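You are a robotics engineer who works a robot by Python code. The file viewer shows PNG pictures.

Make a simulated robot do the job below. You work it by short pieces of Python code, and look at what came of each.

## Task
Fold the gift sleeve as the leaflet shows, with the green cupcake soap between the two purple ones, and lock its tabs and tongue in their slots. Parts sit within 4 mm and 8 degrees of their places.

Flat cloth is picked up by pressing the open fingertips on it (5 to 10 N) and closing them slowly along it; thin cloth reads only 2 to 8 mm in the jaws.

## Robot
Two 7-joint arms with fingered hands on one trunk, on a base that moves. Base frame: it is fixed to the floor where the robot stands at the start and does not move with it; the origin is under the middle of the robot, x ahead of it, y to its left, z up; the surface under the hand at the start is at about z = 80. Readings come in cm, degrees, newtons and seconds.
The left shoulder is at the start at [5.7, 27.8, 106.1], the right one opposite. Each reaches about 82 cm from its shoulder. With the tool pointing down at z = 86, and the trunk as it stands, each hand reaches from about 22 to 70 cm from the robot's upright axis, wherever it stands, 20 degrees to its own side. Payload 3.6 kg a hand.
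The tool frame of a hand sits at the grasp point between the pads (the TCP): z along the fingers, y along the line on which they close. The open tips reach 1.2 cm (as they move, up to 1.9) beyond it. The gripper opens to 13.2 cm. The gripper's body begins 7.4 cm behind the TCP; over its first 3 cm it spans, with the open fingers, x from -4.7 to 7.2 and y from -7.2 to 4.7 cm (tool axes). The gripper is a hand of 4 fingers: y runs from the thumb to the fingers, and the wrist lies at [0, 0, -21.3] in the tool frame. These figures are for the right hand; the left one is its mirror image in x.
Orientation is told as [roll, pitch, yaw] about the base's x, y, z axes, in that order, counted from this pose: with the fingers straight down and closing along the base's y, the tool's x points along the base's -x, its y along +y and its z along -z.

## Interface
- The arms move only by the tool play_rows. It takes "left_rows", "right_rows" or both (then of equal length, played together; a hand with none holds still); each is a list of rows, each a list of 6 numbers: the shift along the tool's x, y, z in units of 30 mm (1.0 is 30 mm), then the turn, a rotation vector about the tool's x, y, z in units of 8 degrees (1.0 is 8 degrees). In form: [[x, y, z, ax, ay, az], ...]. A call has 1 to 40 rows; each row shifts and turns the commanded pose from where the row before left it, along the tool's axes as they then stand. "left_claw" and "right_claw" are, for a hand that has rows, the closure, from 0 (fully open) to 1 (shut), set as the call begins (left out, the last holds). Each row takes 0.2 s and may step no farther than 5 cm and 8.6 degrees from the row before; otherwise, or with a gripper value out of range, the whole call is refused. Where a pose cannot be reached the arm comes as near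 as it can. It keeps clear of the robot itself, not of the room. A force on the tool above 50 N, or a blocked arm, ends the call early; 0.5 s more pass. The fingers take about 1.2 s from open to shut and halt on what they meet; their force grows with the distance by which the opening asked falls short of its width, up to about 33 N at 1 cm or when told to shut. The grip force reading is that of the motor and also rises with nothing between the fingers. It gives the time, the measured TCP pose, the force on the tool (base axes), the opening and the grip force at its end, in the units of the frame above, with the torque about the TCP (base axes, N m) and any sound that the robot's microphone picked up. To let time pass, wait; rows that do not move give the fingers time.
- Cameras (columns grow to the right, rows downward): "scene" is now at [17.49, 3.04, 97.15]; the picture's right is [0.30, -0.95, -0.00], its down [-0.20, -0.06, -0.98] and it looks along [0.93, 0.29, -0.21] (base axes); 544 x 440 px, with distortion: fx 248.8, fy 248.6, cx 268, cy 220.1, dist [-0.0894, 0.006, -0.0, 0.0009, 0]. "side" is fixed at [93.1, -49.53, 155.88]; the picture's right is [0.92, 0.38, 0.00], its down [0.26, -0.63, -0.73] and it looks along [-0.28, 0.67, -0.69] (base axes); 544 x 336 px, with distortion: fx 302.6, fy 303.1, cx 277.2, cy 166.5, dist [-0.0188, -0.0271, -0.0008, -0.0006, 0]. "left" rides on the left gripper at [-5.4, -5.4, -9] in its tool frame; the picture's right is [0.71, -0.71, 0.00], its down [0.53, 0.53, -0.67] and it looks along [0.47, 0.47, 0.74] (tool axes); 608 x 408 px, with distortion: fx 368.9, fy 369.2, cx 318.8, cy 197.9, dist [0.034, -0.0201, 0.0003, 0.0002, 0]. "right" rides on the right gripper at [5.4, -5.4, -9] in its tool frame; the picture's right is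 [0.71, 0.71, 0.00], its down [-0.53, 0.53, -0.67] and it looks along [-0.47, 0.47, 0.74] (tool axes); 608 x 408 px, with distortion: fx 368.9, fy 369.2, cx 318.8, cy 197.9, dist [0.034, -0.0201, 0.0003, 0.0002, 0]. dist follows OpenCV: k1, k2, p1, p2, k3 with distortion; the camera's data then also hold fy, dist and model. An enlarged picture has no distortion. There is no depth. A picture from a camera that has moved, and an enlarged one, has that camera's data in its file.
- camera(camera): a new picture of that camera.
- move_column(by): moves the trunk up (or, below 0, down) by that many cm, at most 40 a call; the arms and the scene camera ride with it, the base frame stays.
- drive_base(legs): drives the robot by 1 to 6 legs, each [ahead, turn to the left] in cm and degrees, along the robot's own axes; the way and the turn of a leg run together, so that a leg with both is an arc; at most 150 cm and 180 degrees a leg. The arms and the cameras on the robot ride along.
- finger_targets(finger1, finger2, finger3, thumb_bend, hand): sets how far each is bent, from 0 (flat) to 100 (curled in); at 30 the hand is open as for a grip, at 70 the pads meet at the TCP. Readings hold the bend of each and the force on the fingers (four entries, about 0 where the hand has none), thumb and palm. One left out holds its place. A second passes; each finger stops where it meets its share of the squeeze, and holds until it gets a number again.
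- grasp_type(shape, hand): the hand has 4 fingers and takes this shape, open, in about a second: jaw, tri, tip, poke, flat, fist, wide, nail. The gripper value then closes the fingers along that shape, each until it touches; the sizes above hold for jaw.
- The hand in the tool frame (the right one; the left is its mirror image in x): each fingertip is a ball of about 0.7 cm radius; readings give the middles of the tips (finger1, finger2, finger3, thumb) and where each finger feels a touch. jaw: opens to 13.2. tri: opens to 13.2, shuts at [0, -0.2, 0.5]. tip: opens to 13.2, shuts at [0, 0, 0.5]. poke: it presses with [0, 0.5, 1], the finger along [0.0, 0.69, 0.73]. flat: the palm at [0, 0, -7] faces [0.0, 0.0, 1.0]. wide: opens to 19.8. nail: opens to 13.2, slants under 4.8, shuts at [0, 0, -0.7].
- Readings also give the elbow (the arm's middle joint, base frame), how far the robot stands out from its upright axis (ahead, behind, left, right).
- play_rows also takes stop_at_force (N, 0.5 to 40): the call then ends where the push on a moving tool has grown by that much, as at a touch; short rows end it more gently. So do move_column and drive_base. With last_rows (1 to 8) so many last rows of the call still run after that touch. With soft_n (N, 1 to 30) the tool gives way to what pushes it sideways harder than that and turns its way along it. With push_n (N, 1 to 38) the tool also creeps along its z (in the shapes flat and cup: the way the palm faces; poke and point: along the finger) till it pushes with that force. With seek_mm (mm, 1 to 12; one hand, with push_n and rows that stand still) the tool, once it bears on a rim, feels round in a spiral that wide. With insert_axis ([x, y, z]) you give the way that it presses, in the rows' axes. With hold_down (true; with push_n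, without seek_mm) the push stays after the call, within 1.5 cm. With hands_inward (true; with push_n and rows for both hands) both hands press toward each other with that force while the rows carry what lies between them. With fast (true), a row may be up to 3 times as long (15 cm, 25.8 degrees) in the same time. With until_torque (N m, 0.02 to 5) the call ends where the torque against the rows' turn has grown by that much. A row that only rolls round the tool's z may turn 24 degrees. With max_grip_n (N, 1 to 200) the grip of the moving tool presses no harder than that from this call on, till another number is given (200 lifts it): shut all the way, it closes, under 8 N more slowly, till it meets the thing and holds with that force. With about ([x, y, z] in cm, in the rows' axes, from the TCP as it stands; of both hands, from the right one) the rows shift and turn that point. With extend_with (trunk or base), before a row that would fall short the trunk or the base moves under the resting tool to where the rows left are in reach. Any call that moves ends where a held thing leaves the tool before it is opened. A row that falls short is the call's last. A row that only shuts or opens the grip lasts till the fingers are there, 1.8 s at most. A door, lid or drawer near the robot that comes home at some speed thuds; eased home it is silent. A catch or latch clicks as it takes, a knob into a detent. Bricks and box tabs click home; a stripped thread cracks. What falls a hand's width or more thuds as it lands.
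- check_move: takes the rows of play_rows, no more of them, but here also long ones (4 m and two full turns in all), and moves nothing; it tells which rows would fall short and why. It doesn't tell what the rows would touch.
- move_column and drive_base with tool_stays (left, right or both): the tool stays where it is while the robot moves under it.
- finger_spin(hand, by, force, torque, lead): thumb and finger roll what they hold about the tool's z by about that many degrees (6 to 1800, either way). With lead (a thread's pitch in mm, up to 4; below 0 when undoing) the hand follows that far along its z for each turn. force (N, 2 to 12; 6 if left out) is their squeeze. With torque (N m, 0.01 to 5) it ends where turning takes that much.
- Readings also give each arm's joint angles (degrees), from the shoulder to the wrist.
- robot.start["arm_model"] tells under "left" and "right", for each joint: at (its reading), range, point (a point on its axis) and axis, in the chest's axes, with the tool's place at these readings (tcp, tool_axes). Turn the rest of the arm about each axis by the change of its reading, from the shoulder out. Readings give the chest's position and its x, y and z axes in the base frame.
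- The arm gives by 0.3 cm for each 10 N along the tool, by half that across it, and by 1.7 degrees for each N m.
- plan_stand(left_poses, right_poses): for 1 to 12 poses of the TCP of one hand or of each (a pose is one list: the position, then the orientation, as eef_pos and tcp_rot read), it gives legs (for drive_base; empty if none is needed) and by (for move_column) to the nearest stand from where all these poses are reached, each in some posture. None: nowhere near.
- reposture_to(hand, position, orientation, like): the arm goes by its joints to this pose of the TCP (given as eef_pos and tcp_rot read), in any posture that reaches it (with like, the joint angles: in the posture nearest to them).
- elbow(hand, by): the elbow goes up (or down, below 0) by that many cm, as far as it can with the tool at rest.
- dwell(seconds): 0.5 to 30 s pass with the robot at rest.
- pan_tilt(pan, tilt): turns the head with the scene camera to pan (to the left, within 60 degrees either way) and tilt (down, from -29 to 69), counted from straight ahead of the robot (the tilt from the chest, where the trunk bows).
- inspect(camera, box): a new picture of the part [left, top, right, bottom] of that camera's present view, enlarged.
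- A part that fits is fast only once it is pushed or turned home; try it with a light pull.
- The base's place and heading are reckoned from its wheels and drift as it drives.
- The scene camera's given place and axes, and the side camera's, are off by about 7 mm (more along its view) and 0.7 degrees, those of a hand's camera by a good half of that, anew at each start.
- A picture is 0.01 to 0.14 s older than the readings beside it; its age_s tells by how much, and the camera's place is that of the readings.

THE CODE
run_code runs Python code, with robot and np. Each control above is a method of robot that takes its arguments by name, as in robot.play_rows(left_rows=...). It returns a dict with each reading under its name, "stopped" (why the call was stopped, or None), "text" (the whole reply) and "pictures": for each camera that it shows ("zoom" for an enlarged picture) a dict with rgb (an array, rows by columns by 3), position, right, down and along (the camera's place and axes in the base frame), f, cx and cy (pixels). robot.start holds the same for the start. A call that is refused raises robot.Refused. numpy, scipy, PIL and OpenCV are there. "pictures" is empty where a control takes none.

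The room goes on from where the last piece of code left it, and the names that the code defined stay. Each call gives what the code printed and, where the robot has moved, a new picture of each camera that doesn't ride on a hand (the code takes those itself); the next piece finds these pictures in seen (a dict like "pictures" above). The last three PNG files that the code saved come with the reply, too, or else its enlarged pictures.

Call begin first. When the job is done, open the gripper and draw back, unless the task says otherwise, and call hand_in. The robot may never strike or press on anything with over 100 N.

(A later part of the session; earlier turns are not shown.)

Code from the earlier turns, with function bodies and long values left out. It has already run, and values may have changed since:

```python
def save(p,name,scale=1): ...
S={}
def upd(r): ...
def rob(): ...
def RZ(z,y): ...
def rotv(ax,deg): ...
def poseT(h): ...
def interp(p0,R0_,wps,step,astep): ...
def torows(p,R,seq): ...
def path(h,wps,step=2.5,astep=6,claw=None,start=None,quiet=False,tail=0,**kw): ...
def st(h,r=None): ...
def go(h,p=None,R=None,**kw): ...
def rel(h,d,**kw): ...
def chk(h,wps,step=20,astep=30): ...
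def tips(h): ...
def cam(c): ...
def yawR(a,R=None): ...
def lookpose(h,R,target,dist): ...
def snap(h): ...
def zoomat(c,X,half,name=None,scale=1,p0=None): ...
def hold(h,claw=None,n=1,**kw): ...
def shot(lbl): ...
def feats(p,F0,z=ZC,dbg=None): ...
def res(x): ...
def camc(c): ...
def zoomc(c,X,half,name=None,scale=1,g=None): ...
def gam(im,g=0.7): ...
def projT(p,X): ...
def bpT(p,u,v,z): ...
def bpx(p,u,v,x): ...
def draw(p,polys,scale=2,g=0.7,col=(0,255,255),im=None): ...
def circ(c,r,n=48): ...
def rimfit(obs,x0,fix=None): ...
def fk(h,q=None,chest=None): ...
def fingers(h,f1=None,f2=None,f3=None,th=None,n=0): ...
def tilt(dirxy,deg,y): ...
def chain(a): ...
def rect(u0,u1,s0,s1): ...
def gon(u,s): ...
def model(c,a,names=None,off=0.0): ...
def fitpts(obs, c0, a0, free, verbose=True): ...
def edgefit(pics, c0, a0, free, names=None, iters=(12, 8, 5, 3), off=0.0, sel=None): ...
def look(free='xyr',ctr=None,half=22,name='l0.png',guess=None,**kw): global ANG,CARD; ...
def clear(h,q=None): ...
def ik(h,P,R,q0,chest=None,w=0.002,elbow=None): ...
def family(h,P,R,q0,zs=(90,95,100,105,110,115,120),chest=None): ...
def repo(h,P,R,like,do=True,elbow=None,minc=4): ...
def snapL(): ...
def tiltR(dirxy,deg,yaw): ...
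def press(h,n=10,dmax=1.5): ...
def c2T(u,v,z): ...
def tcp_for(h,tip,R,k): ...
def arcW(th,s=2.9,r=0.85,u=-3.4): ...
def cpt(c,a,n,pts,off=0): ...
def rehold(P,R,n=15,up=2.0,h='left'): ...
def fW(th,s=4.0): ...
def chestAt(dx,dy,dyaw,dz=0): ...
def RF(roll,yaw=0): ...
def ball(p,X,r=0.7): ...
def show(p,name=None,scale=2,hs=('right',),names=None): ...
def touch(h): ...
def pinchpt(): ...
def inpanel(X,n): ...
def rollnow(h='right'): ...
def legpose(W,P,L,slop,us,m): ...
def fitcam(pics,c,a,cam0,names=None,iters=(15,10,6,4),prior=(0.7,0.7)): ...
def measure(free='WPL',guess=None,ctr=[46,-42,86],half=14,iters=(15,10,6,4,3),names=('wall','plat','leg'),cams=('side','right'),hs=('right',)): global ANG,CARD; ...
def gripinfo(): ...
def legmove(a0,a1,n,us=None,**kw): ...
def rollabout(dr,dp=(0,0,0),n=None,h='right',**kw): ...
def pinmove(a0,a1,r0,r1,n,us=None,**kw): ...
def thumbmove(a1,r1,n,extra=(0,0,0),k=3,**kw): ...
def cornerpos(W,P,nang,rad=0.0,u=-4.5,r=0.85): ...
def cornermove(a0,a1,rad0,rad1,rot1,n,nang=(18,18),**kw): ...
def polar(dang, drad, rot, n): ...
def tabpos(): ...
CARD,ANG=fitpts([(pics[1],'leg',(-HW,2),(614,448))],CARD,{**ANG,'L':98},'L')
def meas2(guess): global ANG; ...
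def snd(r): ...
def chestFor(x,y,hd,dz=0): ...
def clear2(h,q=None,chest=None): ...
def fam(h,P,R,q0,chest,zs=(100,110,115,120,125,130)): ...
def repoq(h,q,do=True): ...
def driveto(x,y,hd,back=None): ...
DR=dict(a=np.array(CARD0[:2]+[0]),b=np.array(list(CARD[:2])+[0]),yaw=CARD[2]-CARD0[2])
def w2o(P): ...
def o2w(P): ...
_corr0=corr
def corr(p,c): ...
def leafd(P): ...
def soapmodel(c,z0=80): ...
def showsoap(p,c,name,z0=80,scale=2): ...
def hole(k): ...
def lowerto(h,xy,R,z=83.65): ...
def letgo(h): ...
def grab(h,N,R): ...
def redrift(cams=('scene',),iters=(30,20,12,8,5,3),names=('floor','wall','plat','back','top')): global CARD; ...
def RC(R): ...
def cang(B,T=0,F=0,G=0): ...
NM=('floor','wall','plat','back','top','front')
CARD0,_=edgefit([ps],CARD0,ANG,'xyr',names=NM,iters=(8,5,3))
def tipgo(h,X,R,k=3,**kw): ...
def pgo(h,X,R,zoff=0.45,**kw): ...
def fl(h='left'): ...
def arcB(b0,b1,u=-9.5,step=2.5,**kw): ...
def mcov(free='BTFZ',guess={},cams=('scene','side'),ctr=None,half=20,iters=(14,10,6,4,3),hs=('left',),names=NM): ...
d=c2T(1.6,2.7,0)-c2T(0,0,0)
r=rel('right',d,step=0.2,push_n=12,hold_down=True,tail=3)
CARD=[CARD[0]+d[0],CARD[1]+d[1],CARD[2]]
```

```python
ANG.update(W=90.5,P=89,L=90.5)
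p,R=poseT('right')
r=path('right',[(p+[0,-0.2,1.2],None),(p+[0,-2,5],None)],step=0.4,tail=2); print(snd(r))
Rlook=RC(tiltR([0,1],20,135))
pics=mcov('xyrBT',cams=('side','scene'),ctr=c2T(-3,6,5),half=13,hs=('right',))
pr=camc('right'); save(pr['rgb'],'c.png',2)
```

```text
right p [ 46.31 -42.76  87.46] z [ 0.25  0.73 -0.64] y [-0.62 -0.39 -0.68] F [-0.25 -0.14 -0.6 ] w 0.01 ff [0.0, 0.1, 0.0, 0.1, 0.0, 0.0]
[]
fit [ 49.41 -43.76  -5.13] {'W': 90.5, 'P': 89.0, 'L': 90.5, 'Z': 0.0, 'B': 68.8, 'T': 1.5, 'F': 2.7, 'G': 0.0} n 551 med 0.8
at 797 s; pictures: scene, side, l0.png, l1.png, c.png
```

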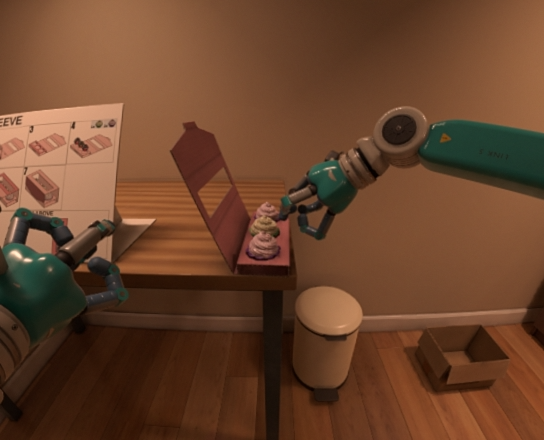

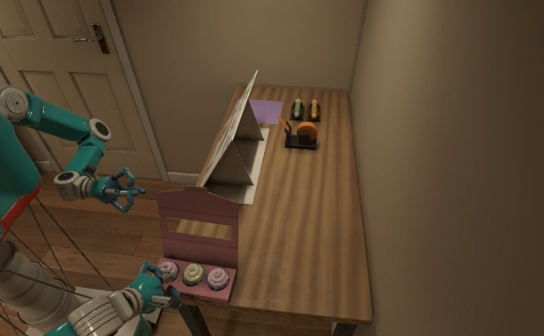

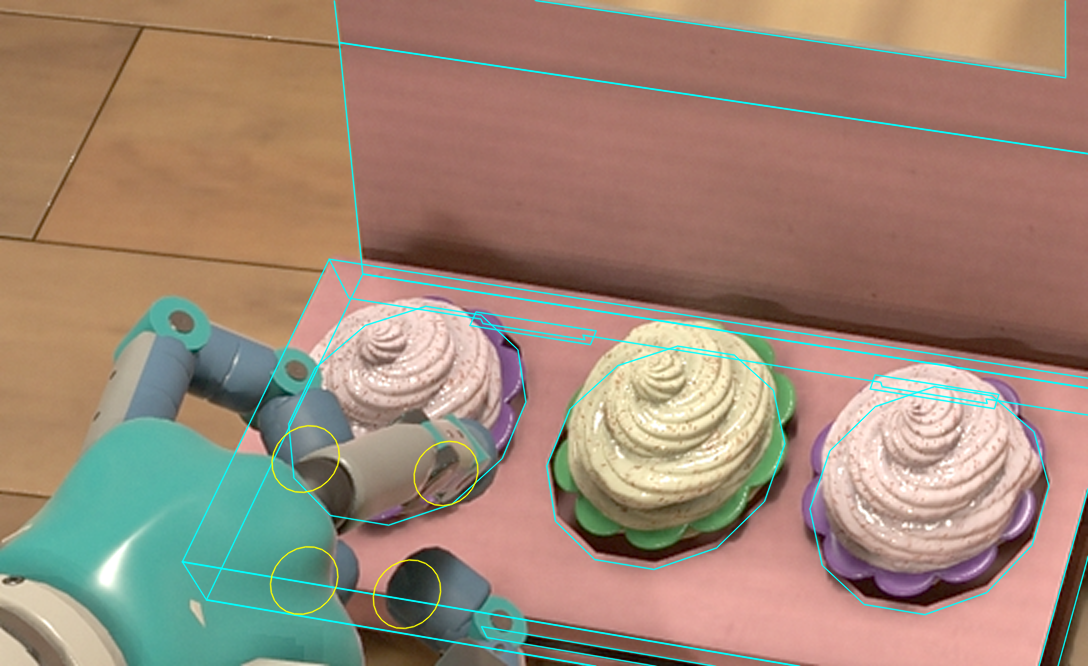

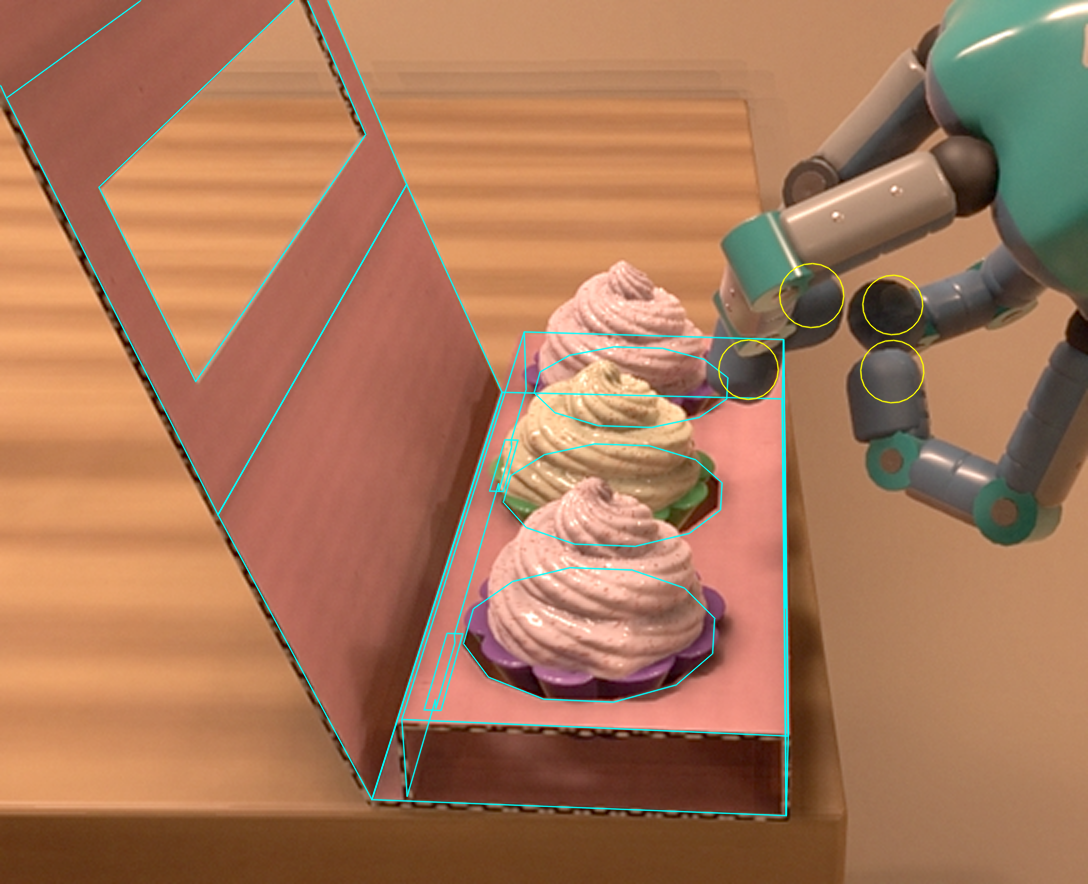

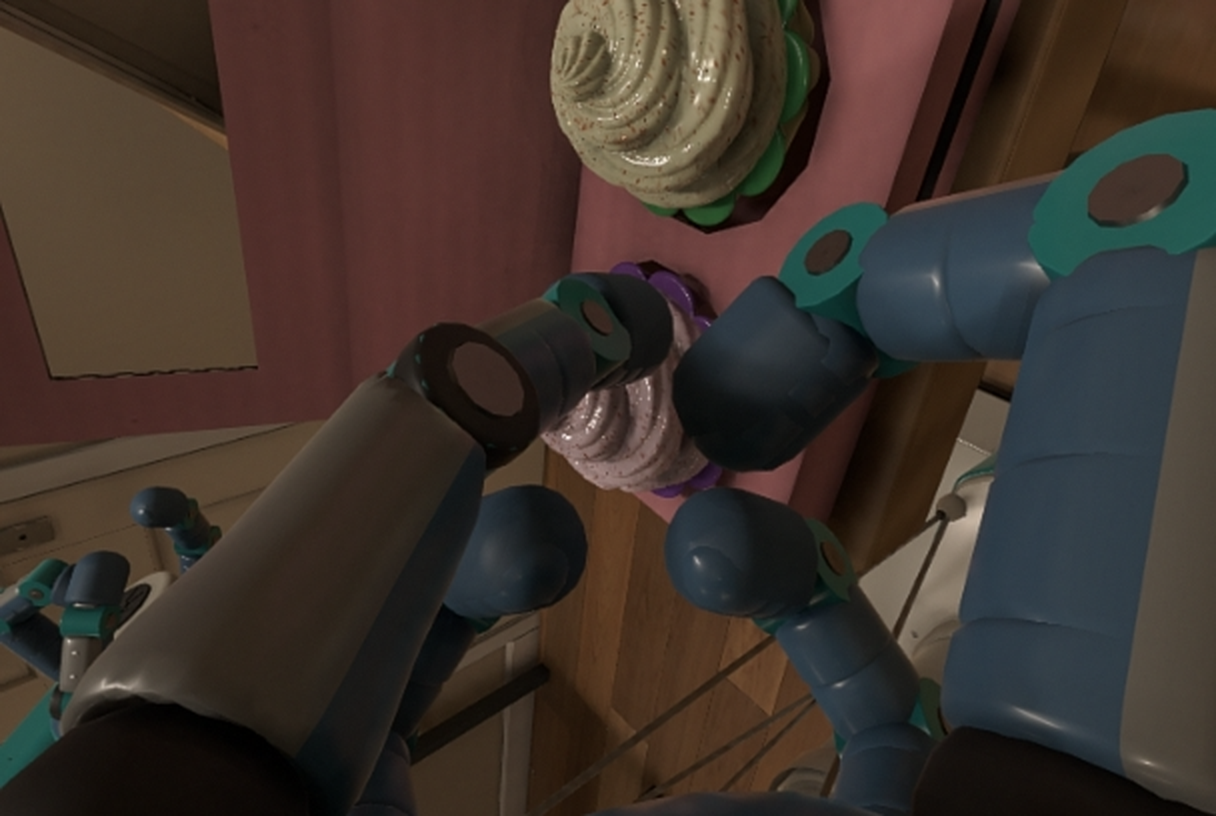

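```python
Hg=hole(0)
for c,n in(('scene','a.png'),('side','b.png')):
    z=zoomc(c,Hg+[0,0,1],5.5); save(draw(z,soapmodel(Hg,80.2)+model(CARD,ANG,('plat',)),2),n)
p,R=poseT('right')
r=rel('right',[-2,-3,3],step=1.5,tail=2,quiet=True)
z=zoomc('right',Hg+[0,0,1],6); save(draw(z,soapmodel(Hg,80.2)+model(CARD,ANG,('plat',)),2),'c.png')
```

```text
at 798 s; pictures: scene, side, a.png, b.png, c.png
```

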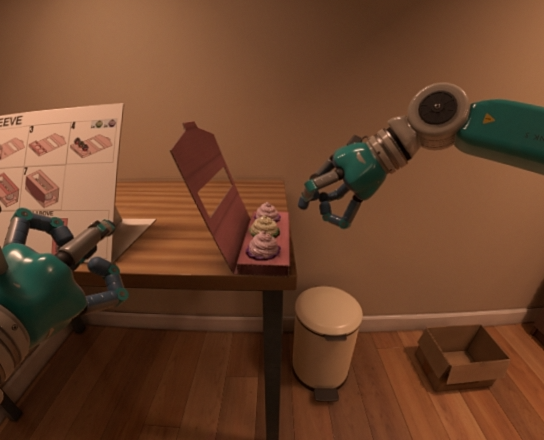

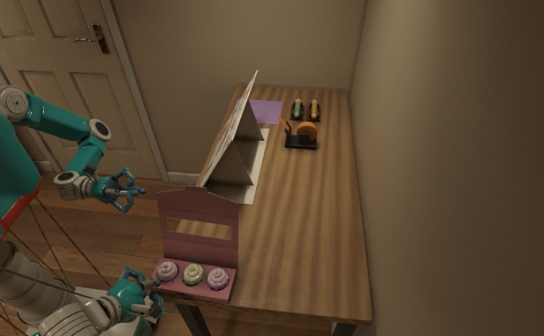

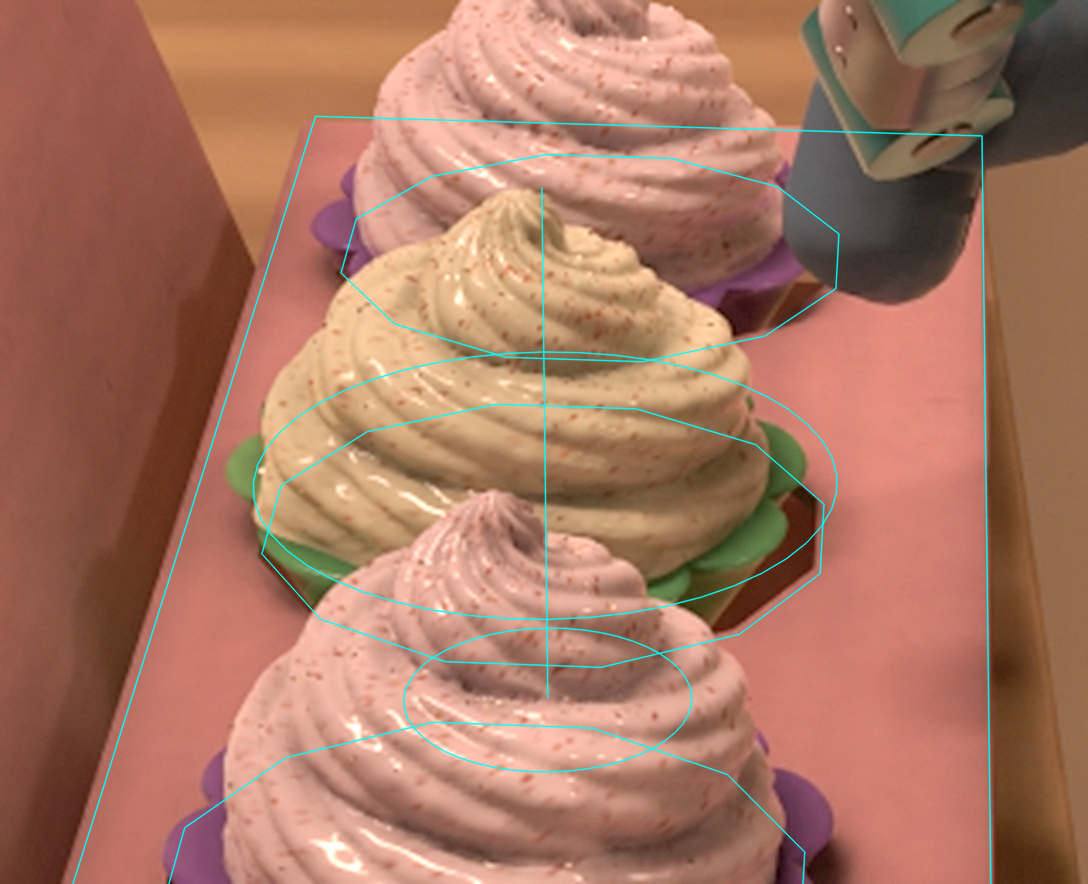

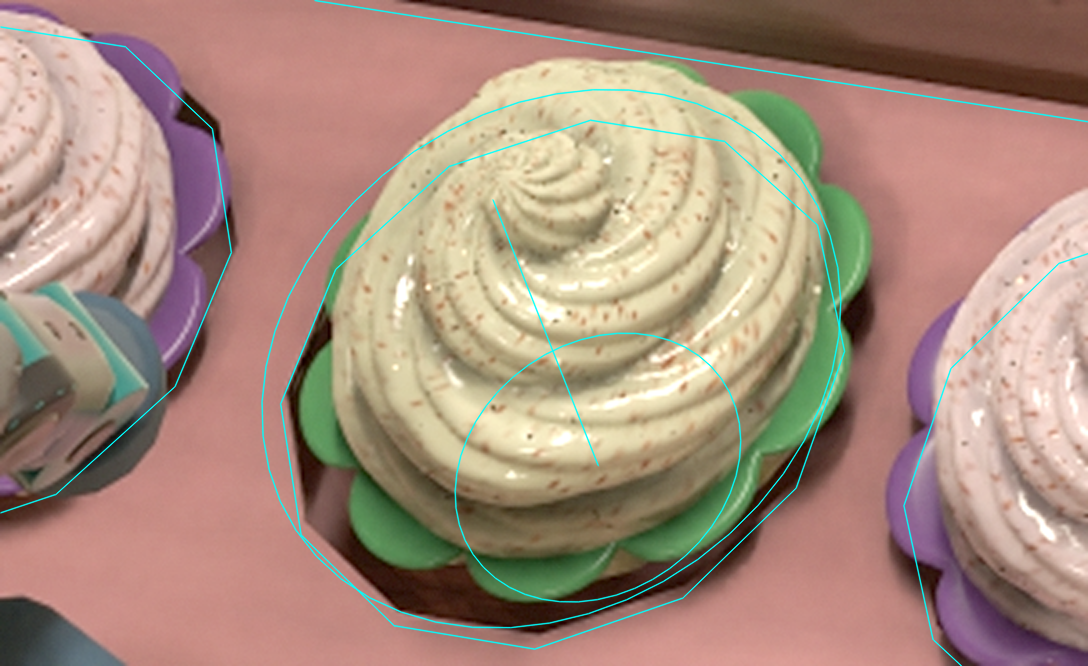

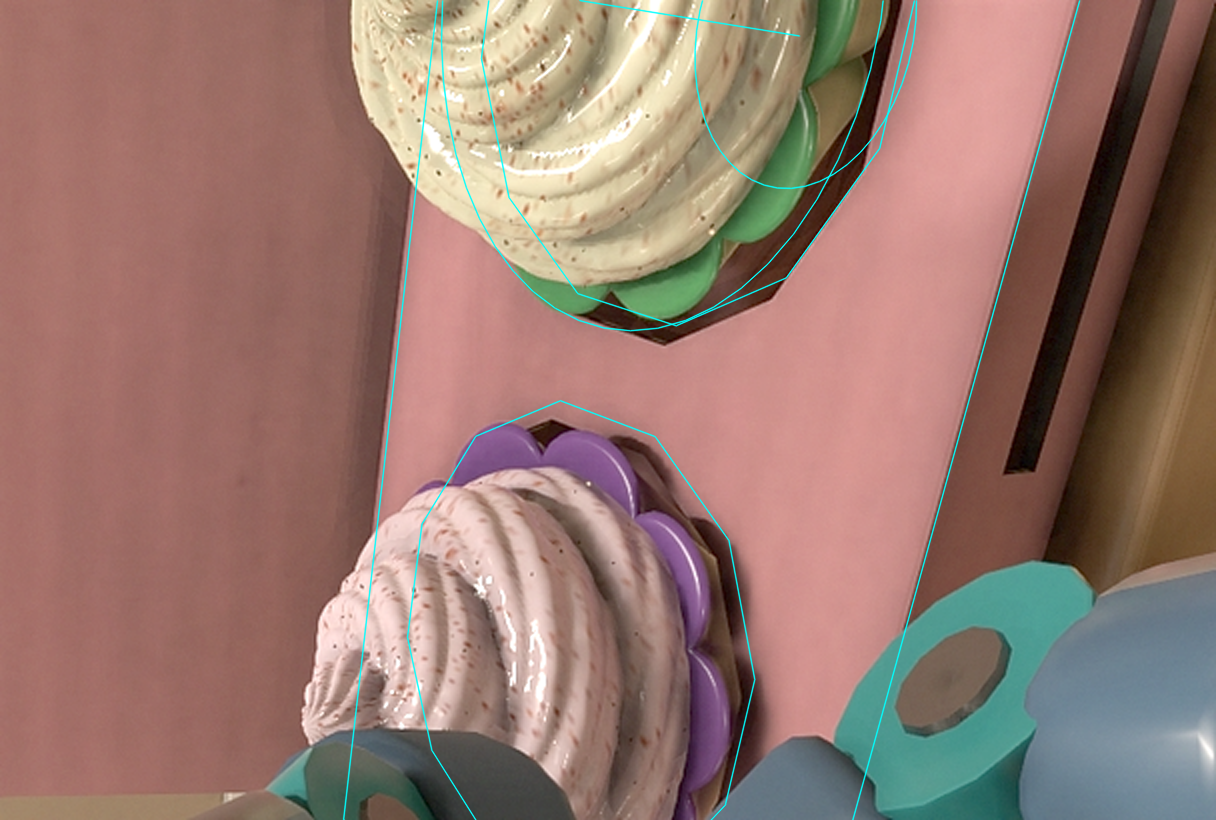

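```python
r=go('right',[42,-54,98],None,step=2,quiet=True)
r=upd(robot.grasp_type(shape='jaw',hand='right'))
Rj=RC(yawR(45))
r=go('right',[46,-48,97],RC(tiltR([0,1],10,45)),step=2,astep=7,claw=0.42,quiet=True); print(r['stopped'],S['right_joint angles'])
Hg=hole(0)
r=go('right',[Hg[0],Hg[1]-0.5,89],Rj,step=1.5,quiet=True,tail=2); print(r['stopped'],S['right_joint angles'],poseT('right')[0])
pics=mcov('xyr',cams=('right','scene'),ctr=c2T(-3,6,8),half=16,hs=('right',),iters=(8,5,3),names=('floor','wall','plat'))
```

```text
None [83.9, 27.0, -58.1, 61.8, -94.3, 91.9, 98.2]
None [93.3, -1.7, -64.0, 12.3, -97.9, 86.4, 79.3] [ 48.85 -41.9   90.93]
fit [ 49.32 -43.75  -5.53] {'W': 90.5, 'P': 89.0, 'L': 90.5, 'Z': 0.0, 'B': 68.8, 'T': 1.5, 'F': 2.7, 'G': 0.0} n 369 med 1.21
at 806 s; pictures: scene, side, l0.png, l1.png
```

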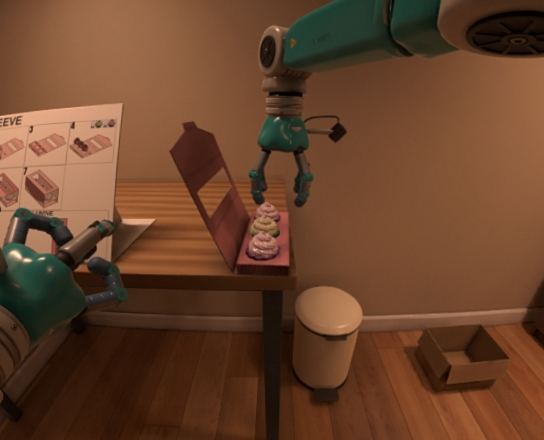

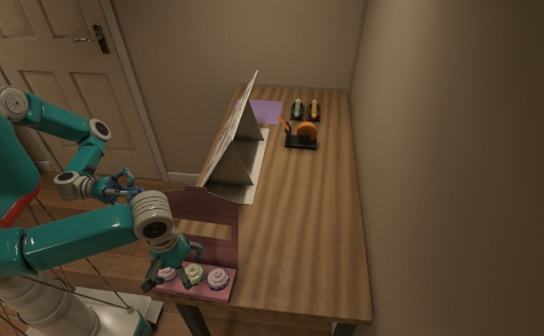

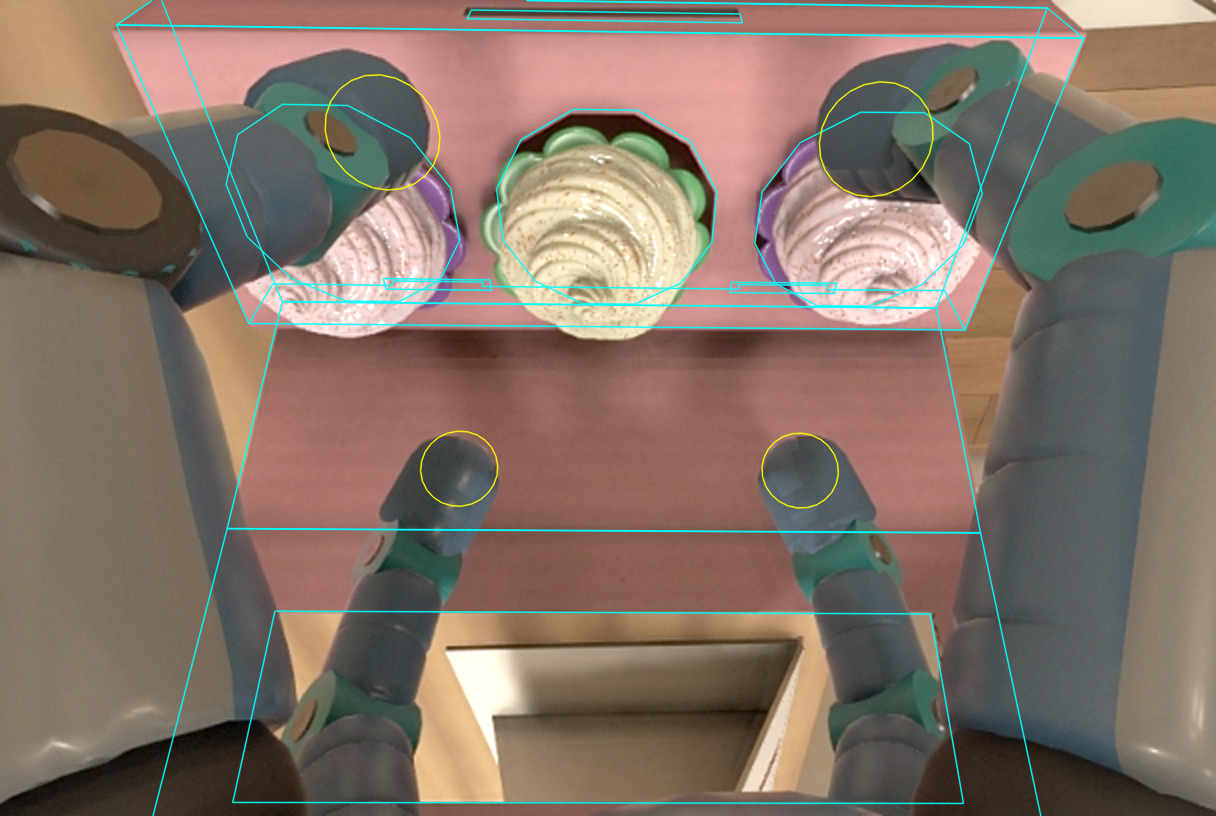

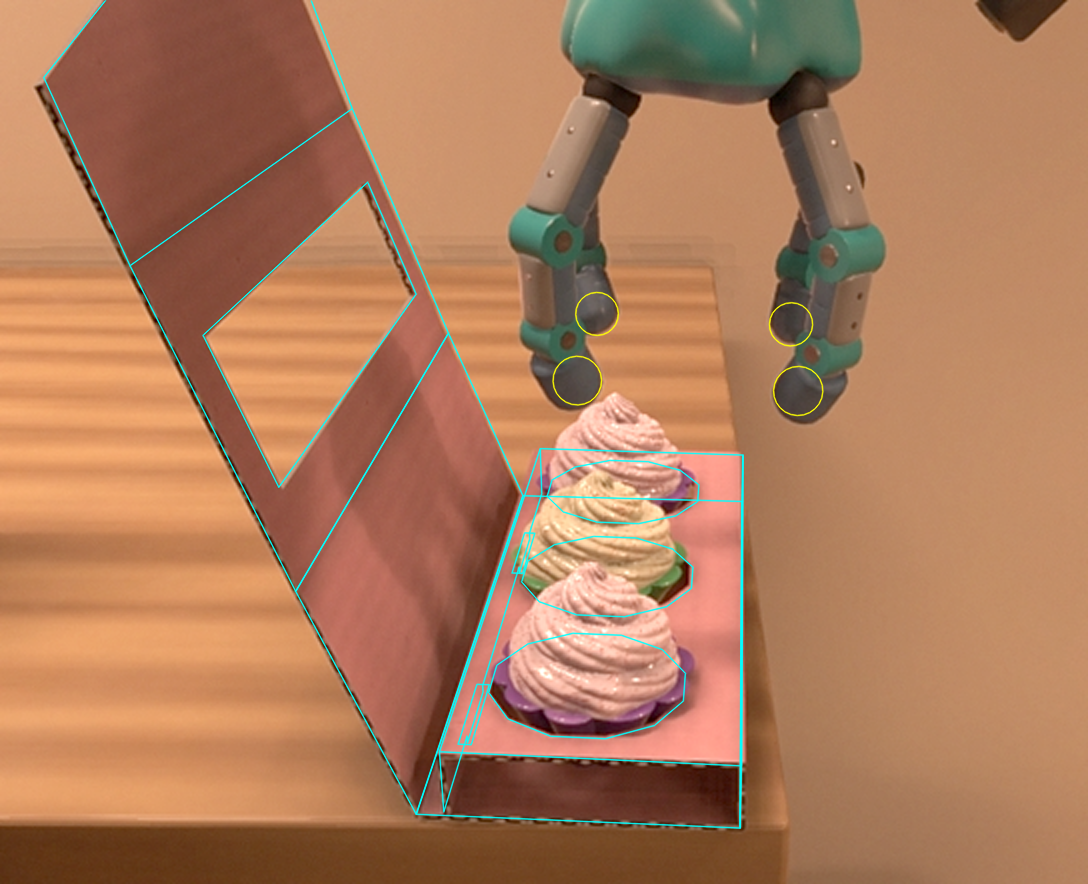

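```python
r=go('right',[36,-46,96],Rj,step=2,quiet=True); print(r['stopped'],S['right_joint angles'])
r=go('left',[20,-10,88],RC(RF(60)),step=2,quiet=True); print(r['stopped'],poseT('left')[0],S['left_joint angles'])
r=upd(robot.drive_base(legs=[[12,0]])); print(rob(),r['stopped'])
upd(robot.pan_tilt(pan=0,tilt=35))
pics=mcov('xyr',cams=('scene',),ctr=c2T(-3,6,8),half=16,hs=('right',),iters=(14,8,5,3))
def sidefit(free='xyr',names=NM,half=16):
    global CARD0
    ps=_corr0(zoomat('side',o2w(c2T(0,6,6)),half),'side')
    c0=list(o2w([CARD[0],CARD[1],0])[:2])+[CARD[2]-DR['yaw']]
    CARD0,_=edgefit([ps],c0,ANG,free,names=names,iters=(12,8,5,3))
    DR.update(a=np.array(list(CARD0[:2])+[0]),b=np.array(list(CARD[:2])+[0]),yaw=CARD[2]-CARD0[2]); return ps
ps=sidefit(); show(zoomc('side',c2T(0,6,6),16),'l1.png',hs=()); print(clear2('left'))
```

```text
None [81.6, 28.8, -60.8, 88.0, -96.9, 99.7, 121.6]
None [20.05 -9.99 87.94] [-12.4, 66.1, -59.8, 138.5, 97.2, 67.3, 79.0]
[  1.62 -38.51  -1.7 ] None
fit [ 49.42 -43.8   -5.01] {'W': 90.5, 'P': 89.0, 'L': 90.5, 'Z': 0.0, 'B': 68.8, 'T': 1.5, 'F': 2.7, 'G': 0.0} n 381 med 0.75
fit [ 48.75 -43.26  -3.55] {'W': 90.5, 'P': 89.0, 'L': 90.5, 'Z': 0.0, 'B': 68.8, 'T': 1.5, 'F': 2.7, 'G': 0.0} n 287 med 0.77
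{'upper': 39.5, 'fore': 27.9, 'hand': 11.7, 'cam': 23.6, 'walls': 41.9}
at 813 s; pictures: scene, side, l0.png, l1.png
```

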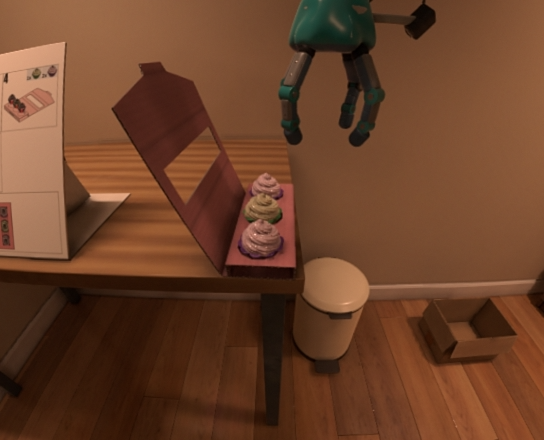

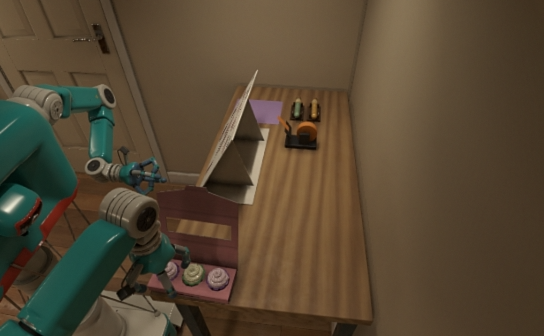

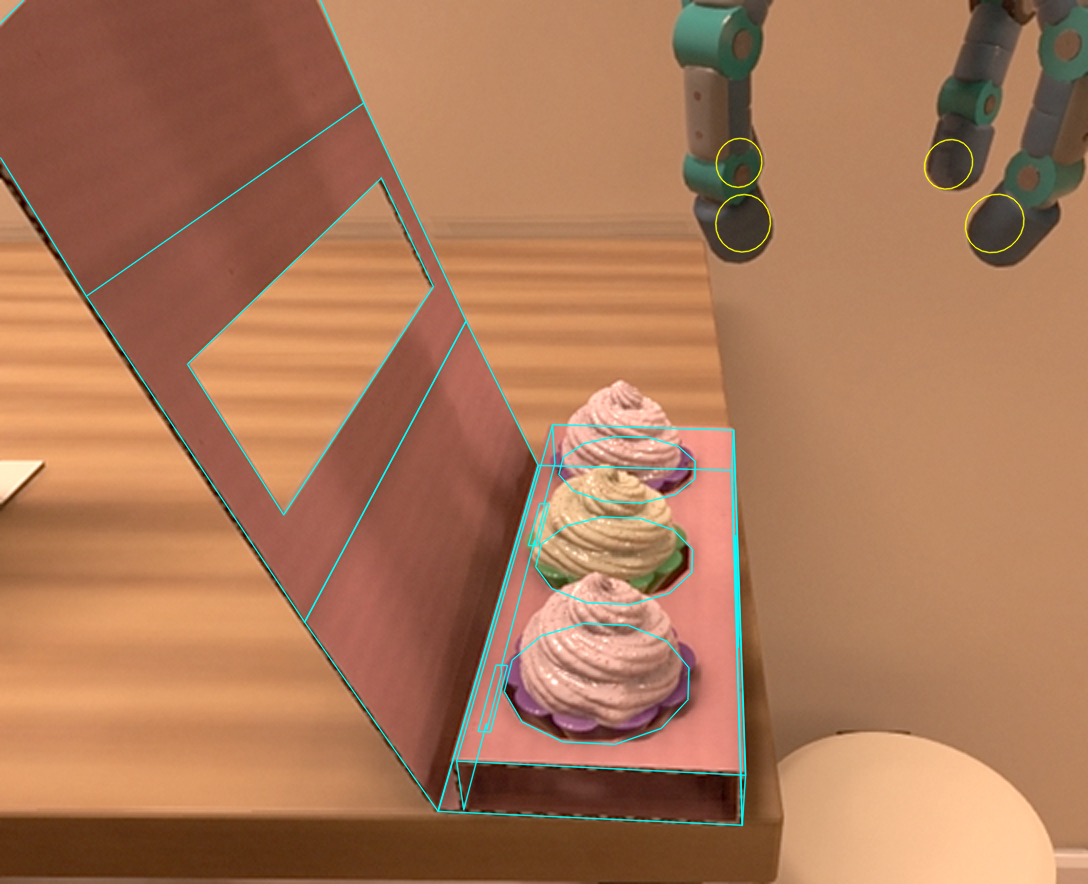

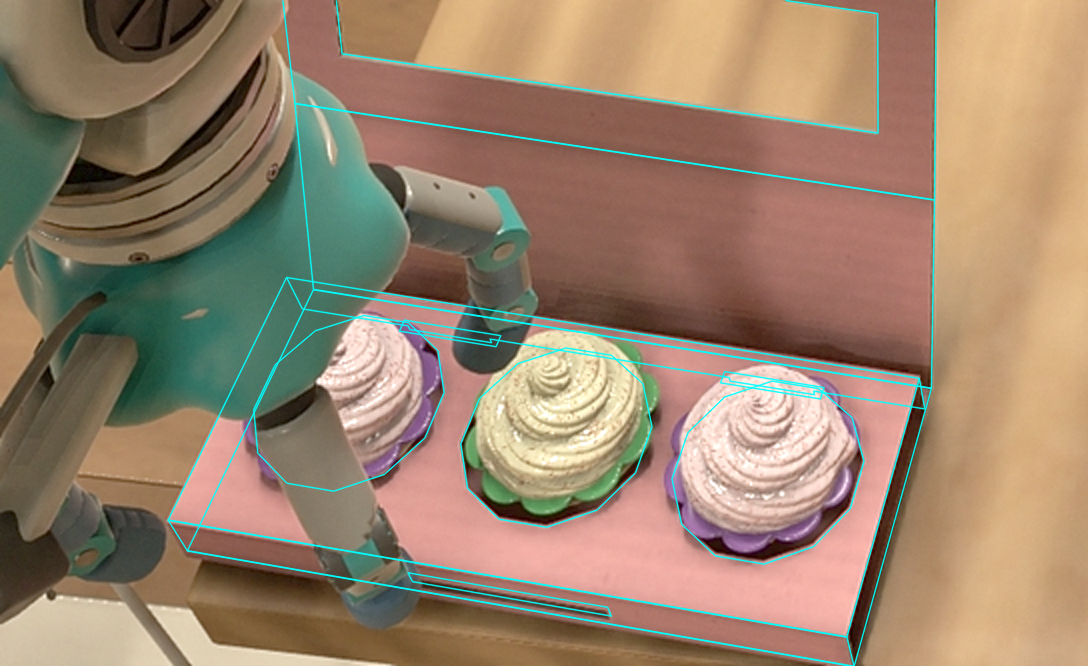

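```python
def settle(h,P,R,tol=0.08,n=3):
    P=np.array(P,float)
    for i in range(n):
        e=P-poseT(h)[0]
        if np.linalg.norm(e)<tol: break
        go(h,P,R,step=0.5,tail=2,quiet=True)
    return poseT(h)[0]
Rj=RC(yawR(45)); Hg=hole(0); print(Hg)
r=go('right',[Hg[0],Hg[1],89],Rj,step=1.5,quiet=True,tail=1); print(r['stopped'],S['right_joint angles'],poseT('right')[0])
r=go('right',[Hg[0],Hg[1],83.8],Rj,step=0.6,quiet=True,tail=2,stop_at_force=2); print(r['stopped'],poseT('right')[0],S['right_finger forces'])
pics=mcov('',cams=('right','scene'),ctr=c2T(-1,5,4),half=10,hs=('right',),iters=()) if False else None
p1=camc('right'); c,a=edgefit([p1],CARD,ANG,'xy',names=('plat','top'),iters=(12,8,5,3)); Hc=cpt(c,a,'plat',(0,4.5))[0]; print(Hc)
save(draw(p1,model(c,a,('plat',))+soapmodel(Hc,80.2),2),'a.png')
show(zoomc('scene',c2T(-1,5,4),10),'b.png'); print(inpanel(tips('right'),'floor').round(2))
```

```text
[ 49.82 -39.3   82.19]
None [81.2, 14.5, -66.5, 70.6, -102.6, 92.4, 118.1] [ 49.69 -39.33  88.86]
None [ 49.89 -39.35  83.97] [0.0, 0.0, 0.0, 0.0, 0.1, 0.0]
fit [ 49.55 -43.65  -5.01] {'W': 90.5, 'P': 89.0, 'L': 90.5, 'Z': 0.0, 'B': 68.8, 'T': 1.5, 'F': 2.7, 'G': 0.0} n 72 med 1.16
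[ 49.94 -39.15  82.19]
[[-3.09  1.33  3.37]
 [-3.09  7.67  3.33]
 [ 3.29  7.65  3.31]
 [ 3.28  1.3   3.29]]
at 817 s; pictures: scene, side, a.png, b.png
```

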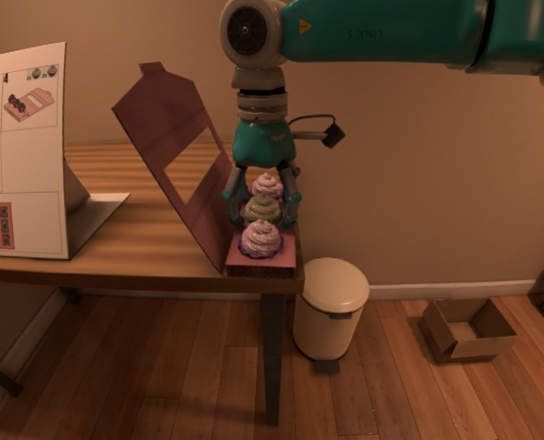

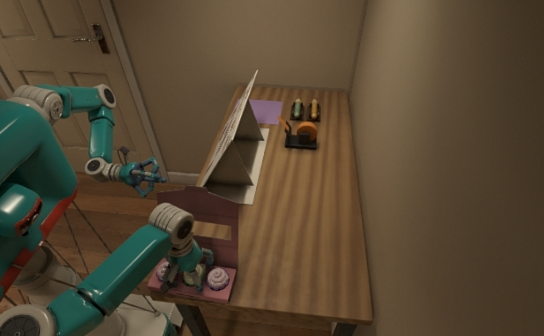

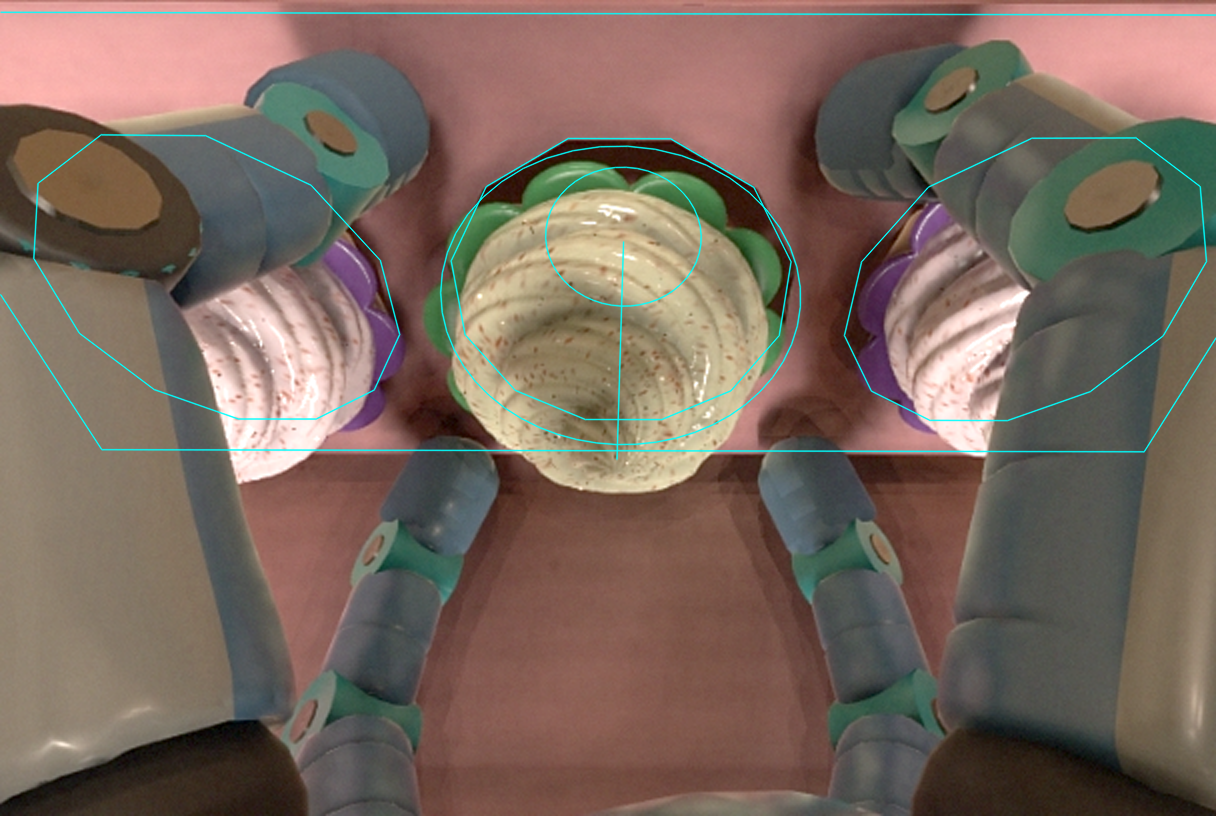

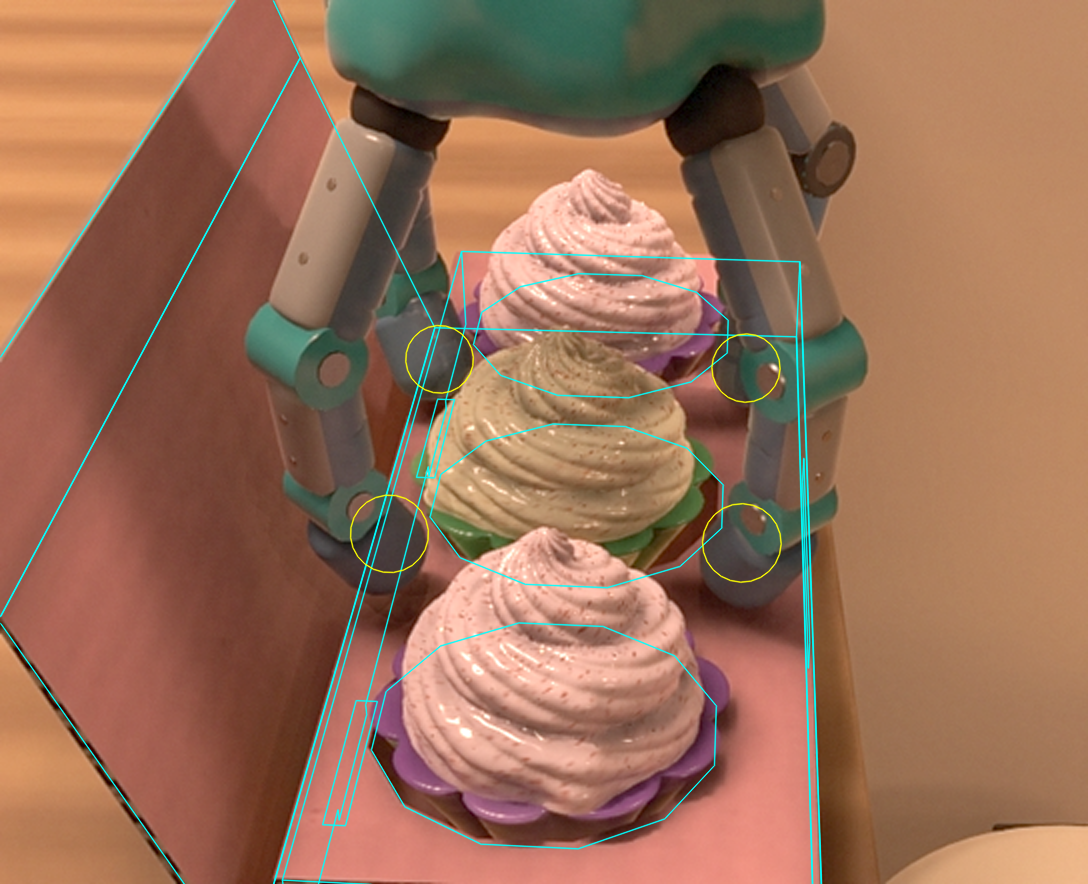

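```python
def centre(k,dxy=(0,0),show_=True):
    Hk=hole(k)+[dxy[0],dxy[1],0]
    r=go('right',[Hk[0],Hk[1],83.7],Rj,step=0.5,quiet=True,tail=2); print(poseT('right')[0],Hk)
    for c in(0.48,0.52,0.55,0.58,0.61):
        r=hold('right',c,n=2,max_grip_n=3); print(c,S['right_grip_width'],S['right_finger forces'])
        if min(np.array(S['right_finger forces'])[[0,1,2,4]])>0.3 or sum(S['right_finger forces'])>3: break
    r=hold('right',0.43,n=3)
    p1=camc('right'); c,a=edgefit([p1],CARD,ANG,'xy',names=('plat','top'),iters=(12,8,5,3)); Hc=cpt(c,a,'plat',(6.82*k,4.5))[0]
    save(draw(p1,model(c,a,('plat',))+soapmodel(Hc,80.2),2),'a.png')
    z=zoomc('scene',hole(k)+[0,0,1],7); save(draw(z,soapmodel(hole(k),80.2)+model(CARD,ANG,('plat',)),2),'b.png')
centre(0,(0.05,-0.03))
```

```text
[ 49.85 -39.37  83.74] [ 49.87 -39.33  82.19]
0.48 6.79 [0.0, 0.0, 0.1, 0.0, 0.0, 0.0]
0.52 6.17 [0.0, 0.1, 0.1, 0.1, 0.0, 0.0]
0.55 5.87 [0.0, 0.1, 0.1, 0.1, 0.1, 0.1]
0.58 5.66 [0.0, 0.0, 0.0, 0.0, 0.0, 0.1]
0.61 5.18 [1.5, 1.1, 1.6, 0.0, 0.8, 0.0]
fit [ 49.48 -43.55  -5.01] {'W': 90.5, 'P': 89.0, 'L': 90.5, 'Z': 0.0, 'B': 68.8, 'T': 1.5, 'F': 2.7, 'G': 0.0} n 66 med 1.31
at 824 s; pictures: scene, side, a.png, b.png
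```

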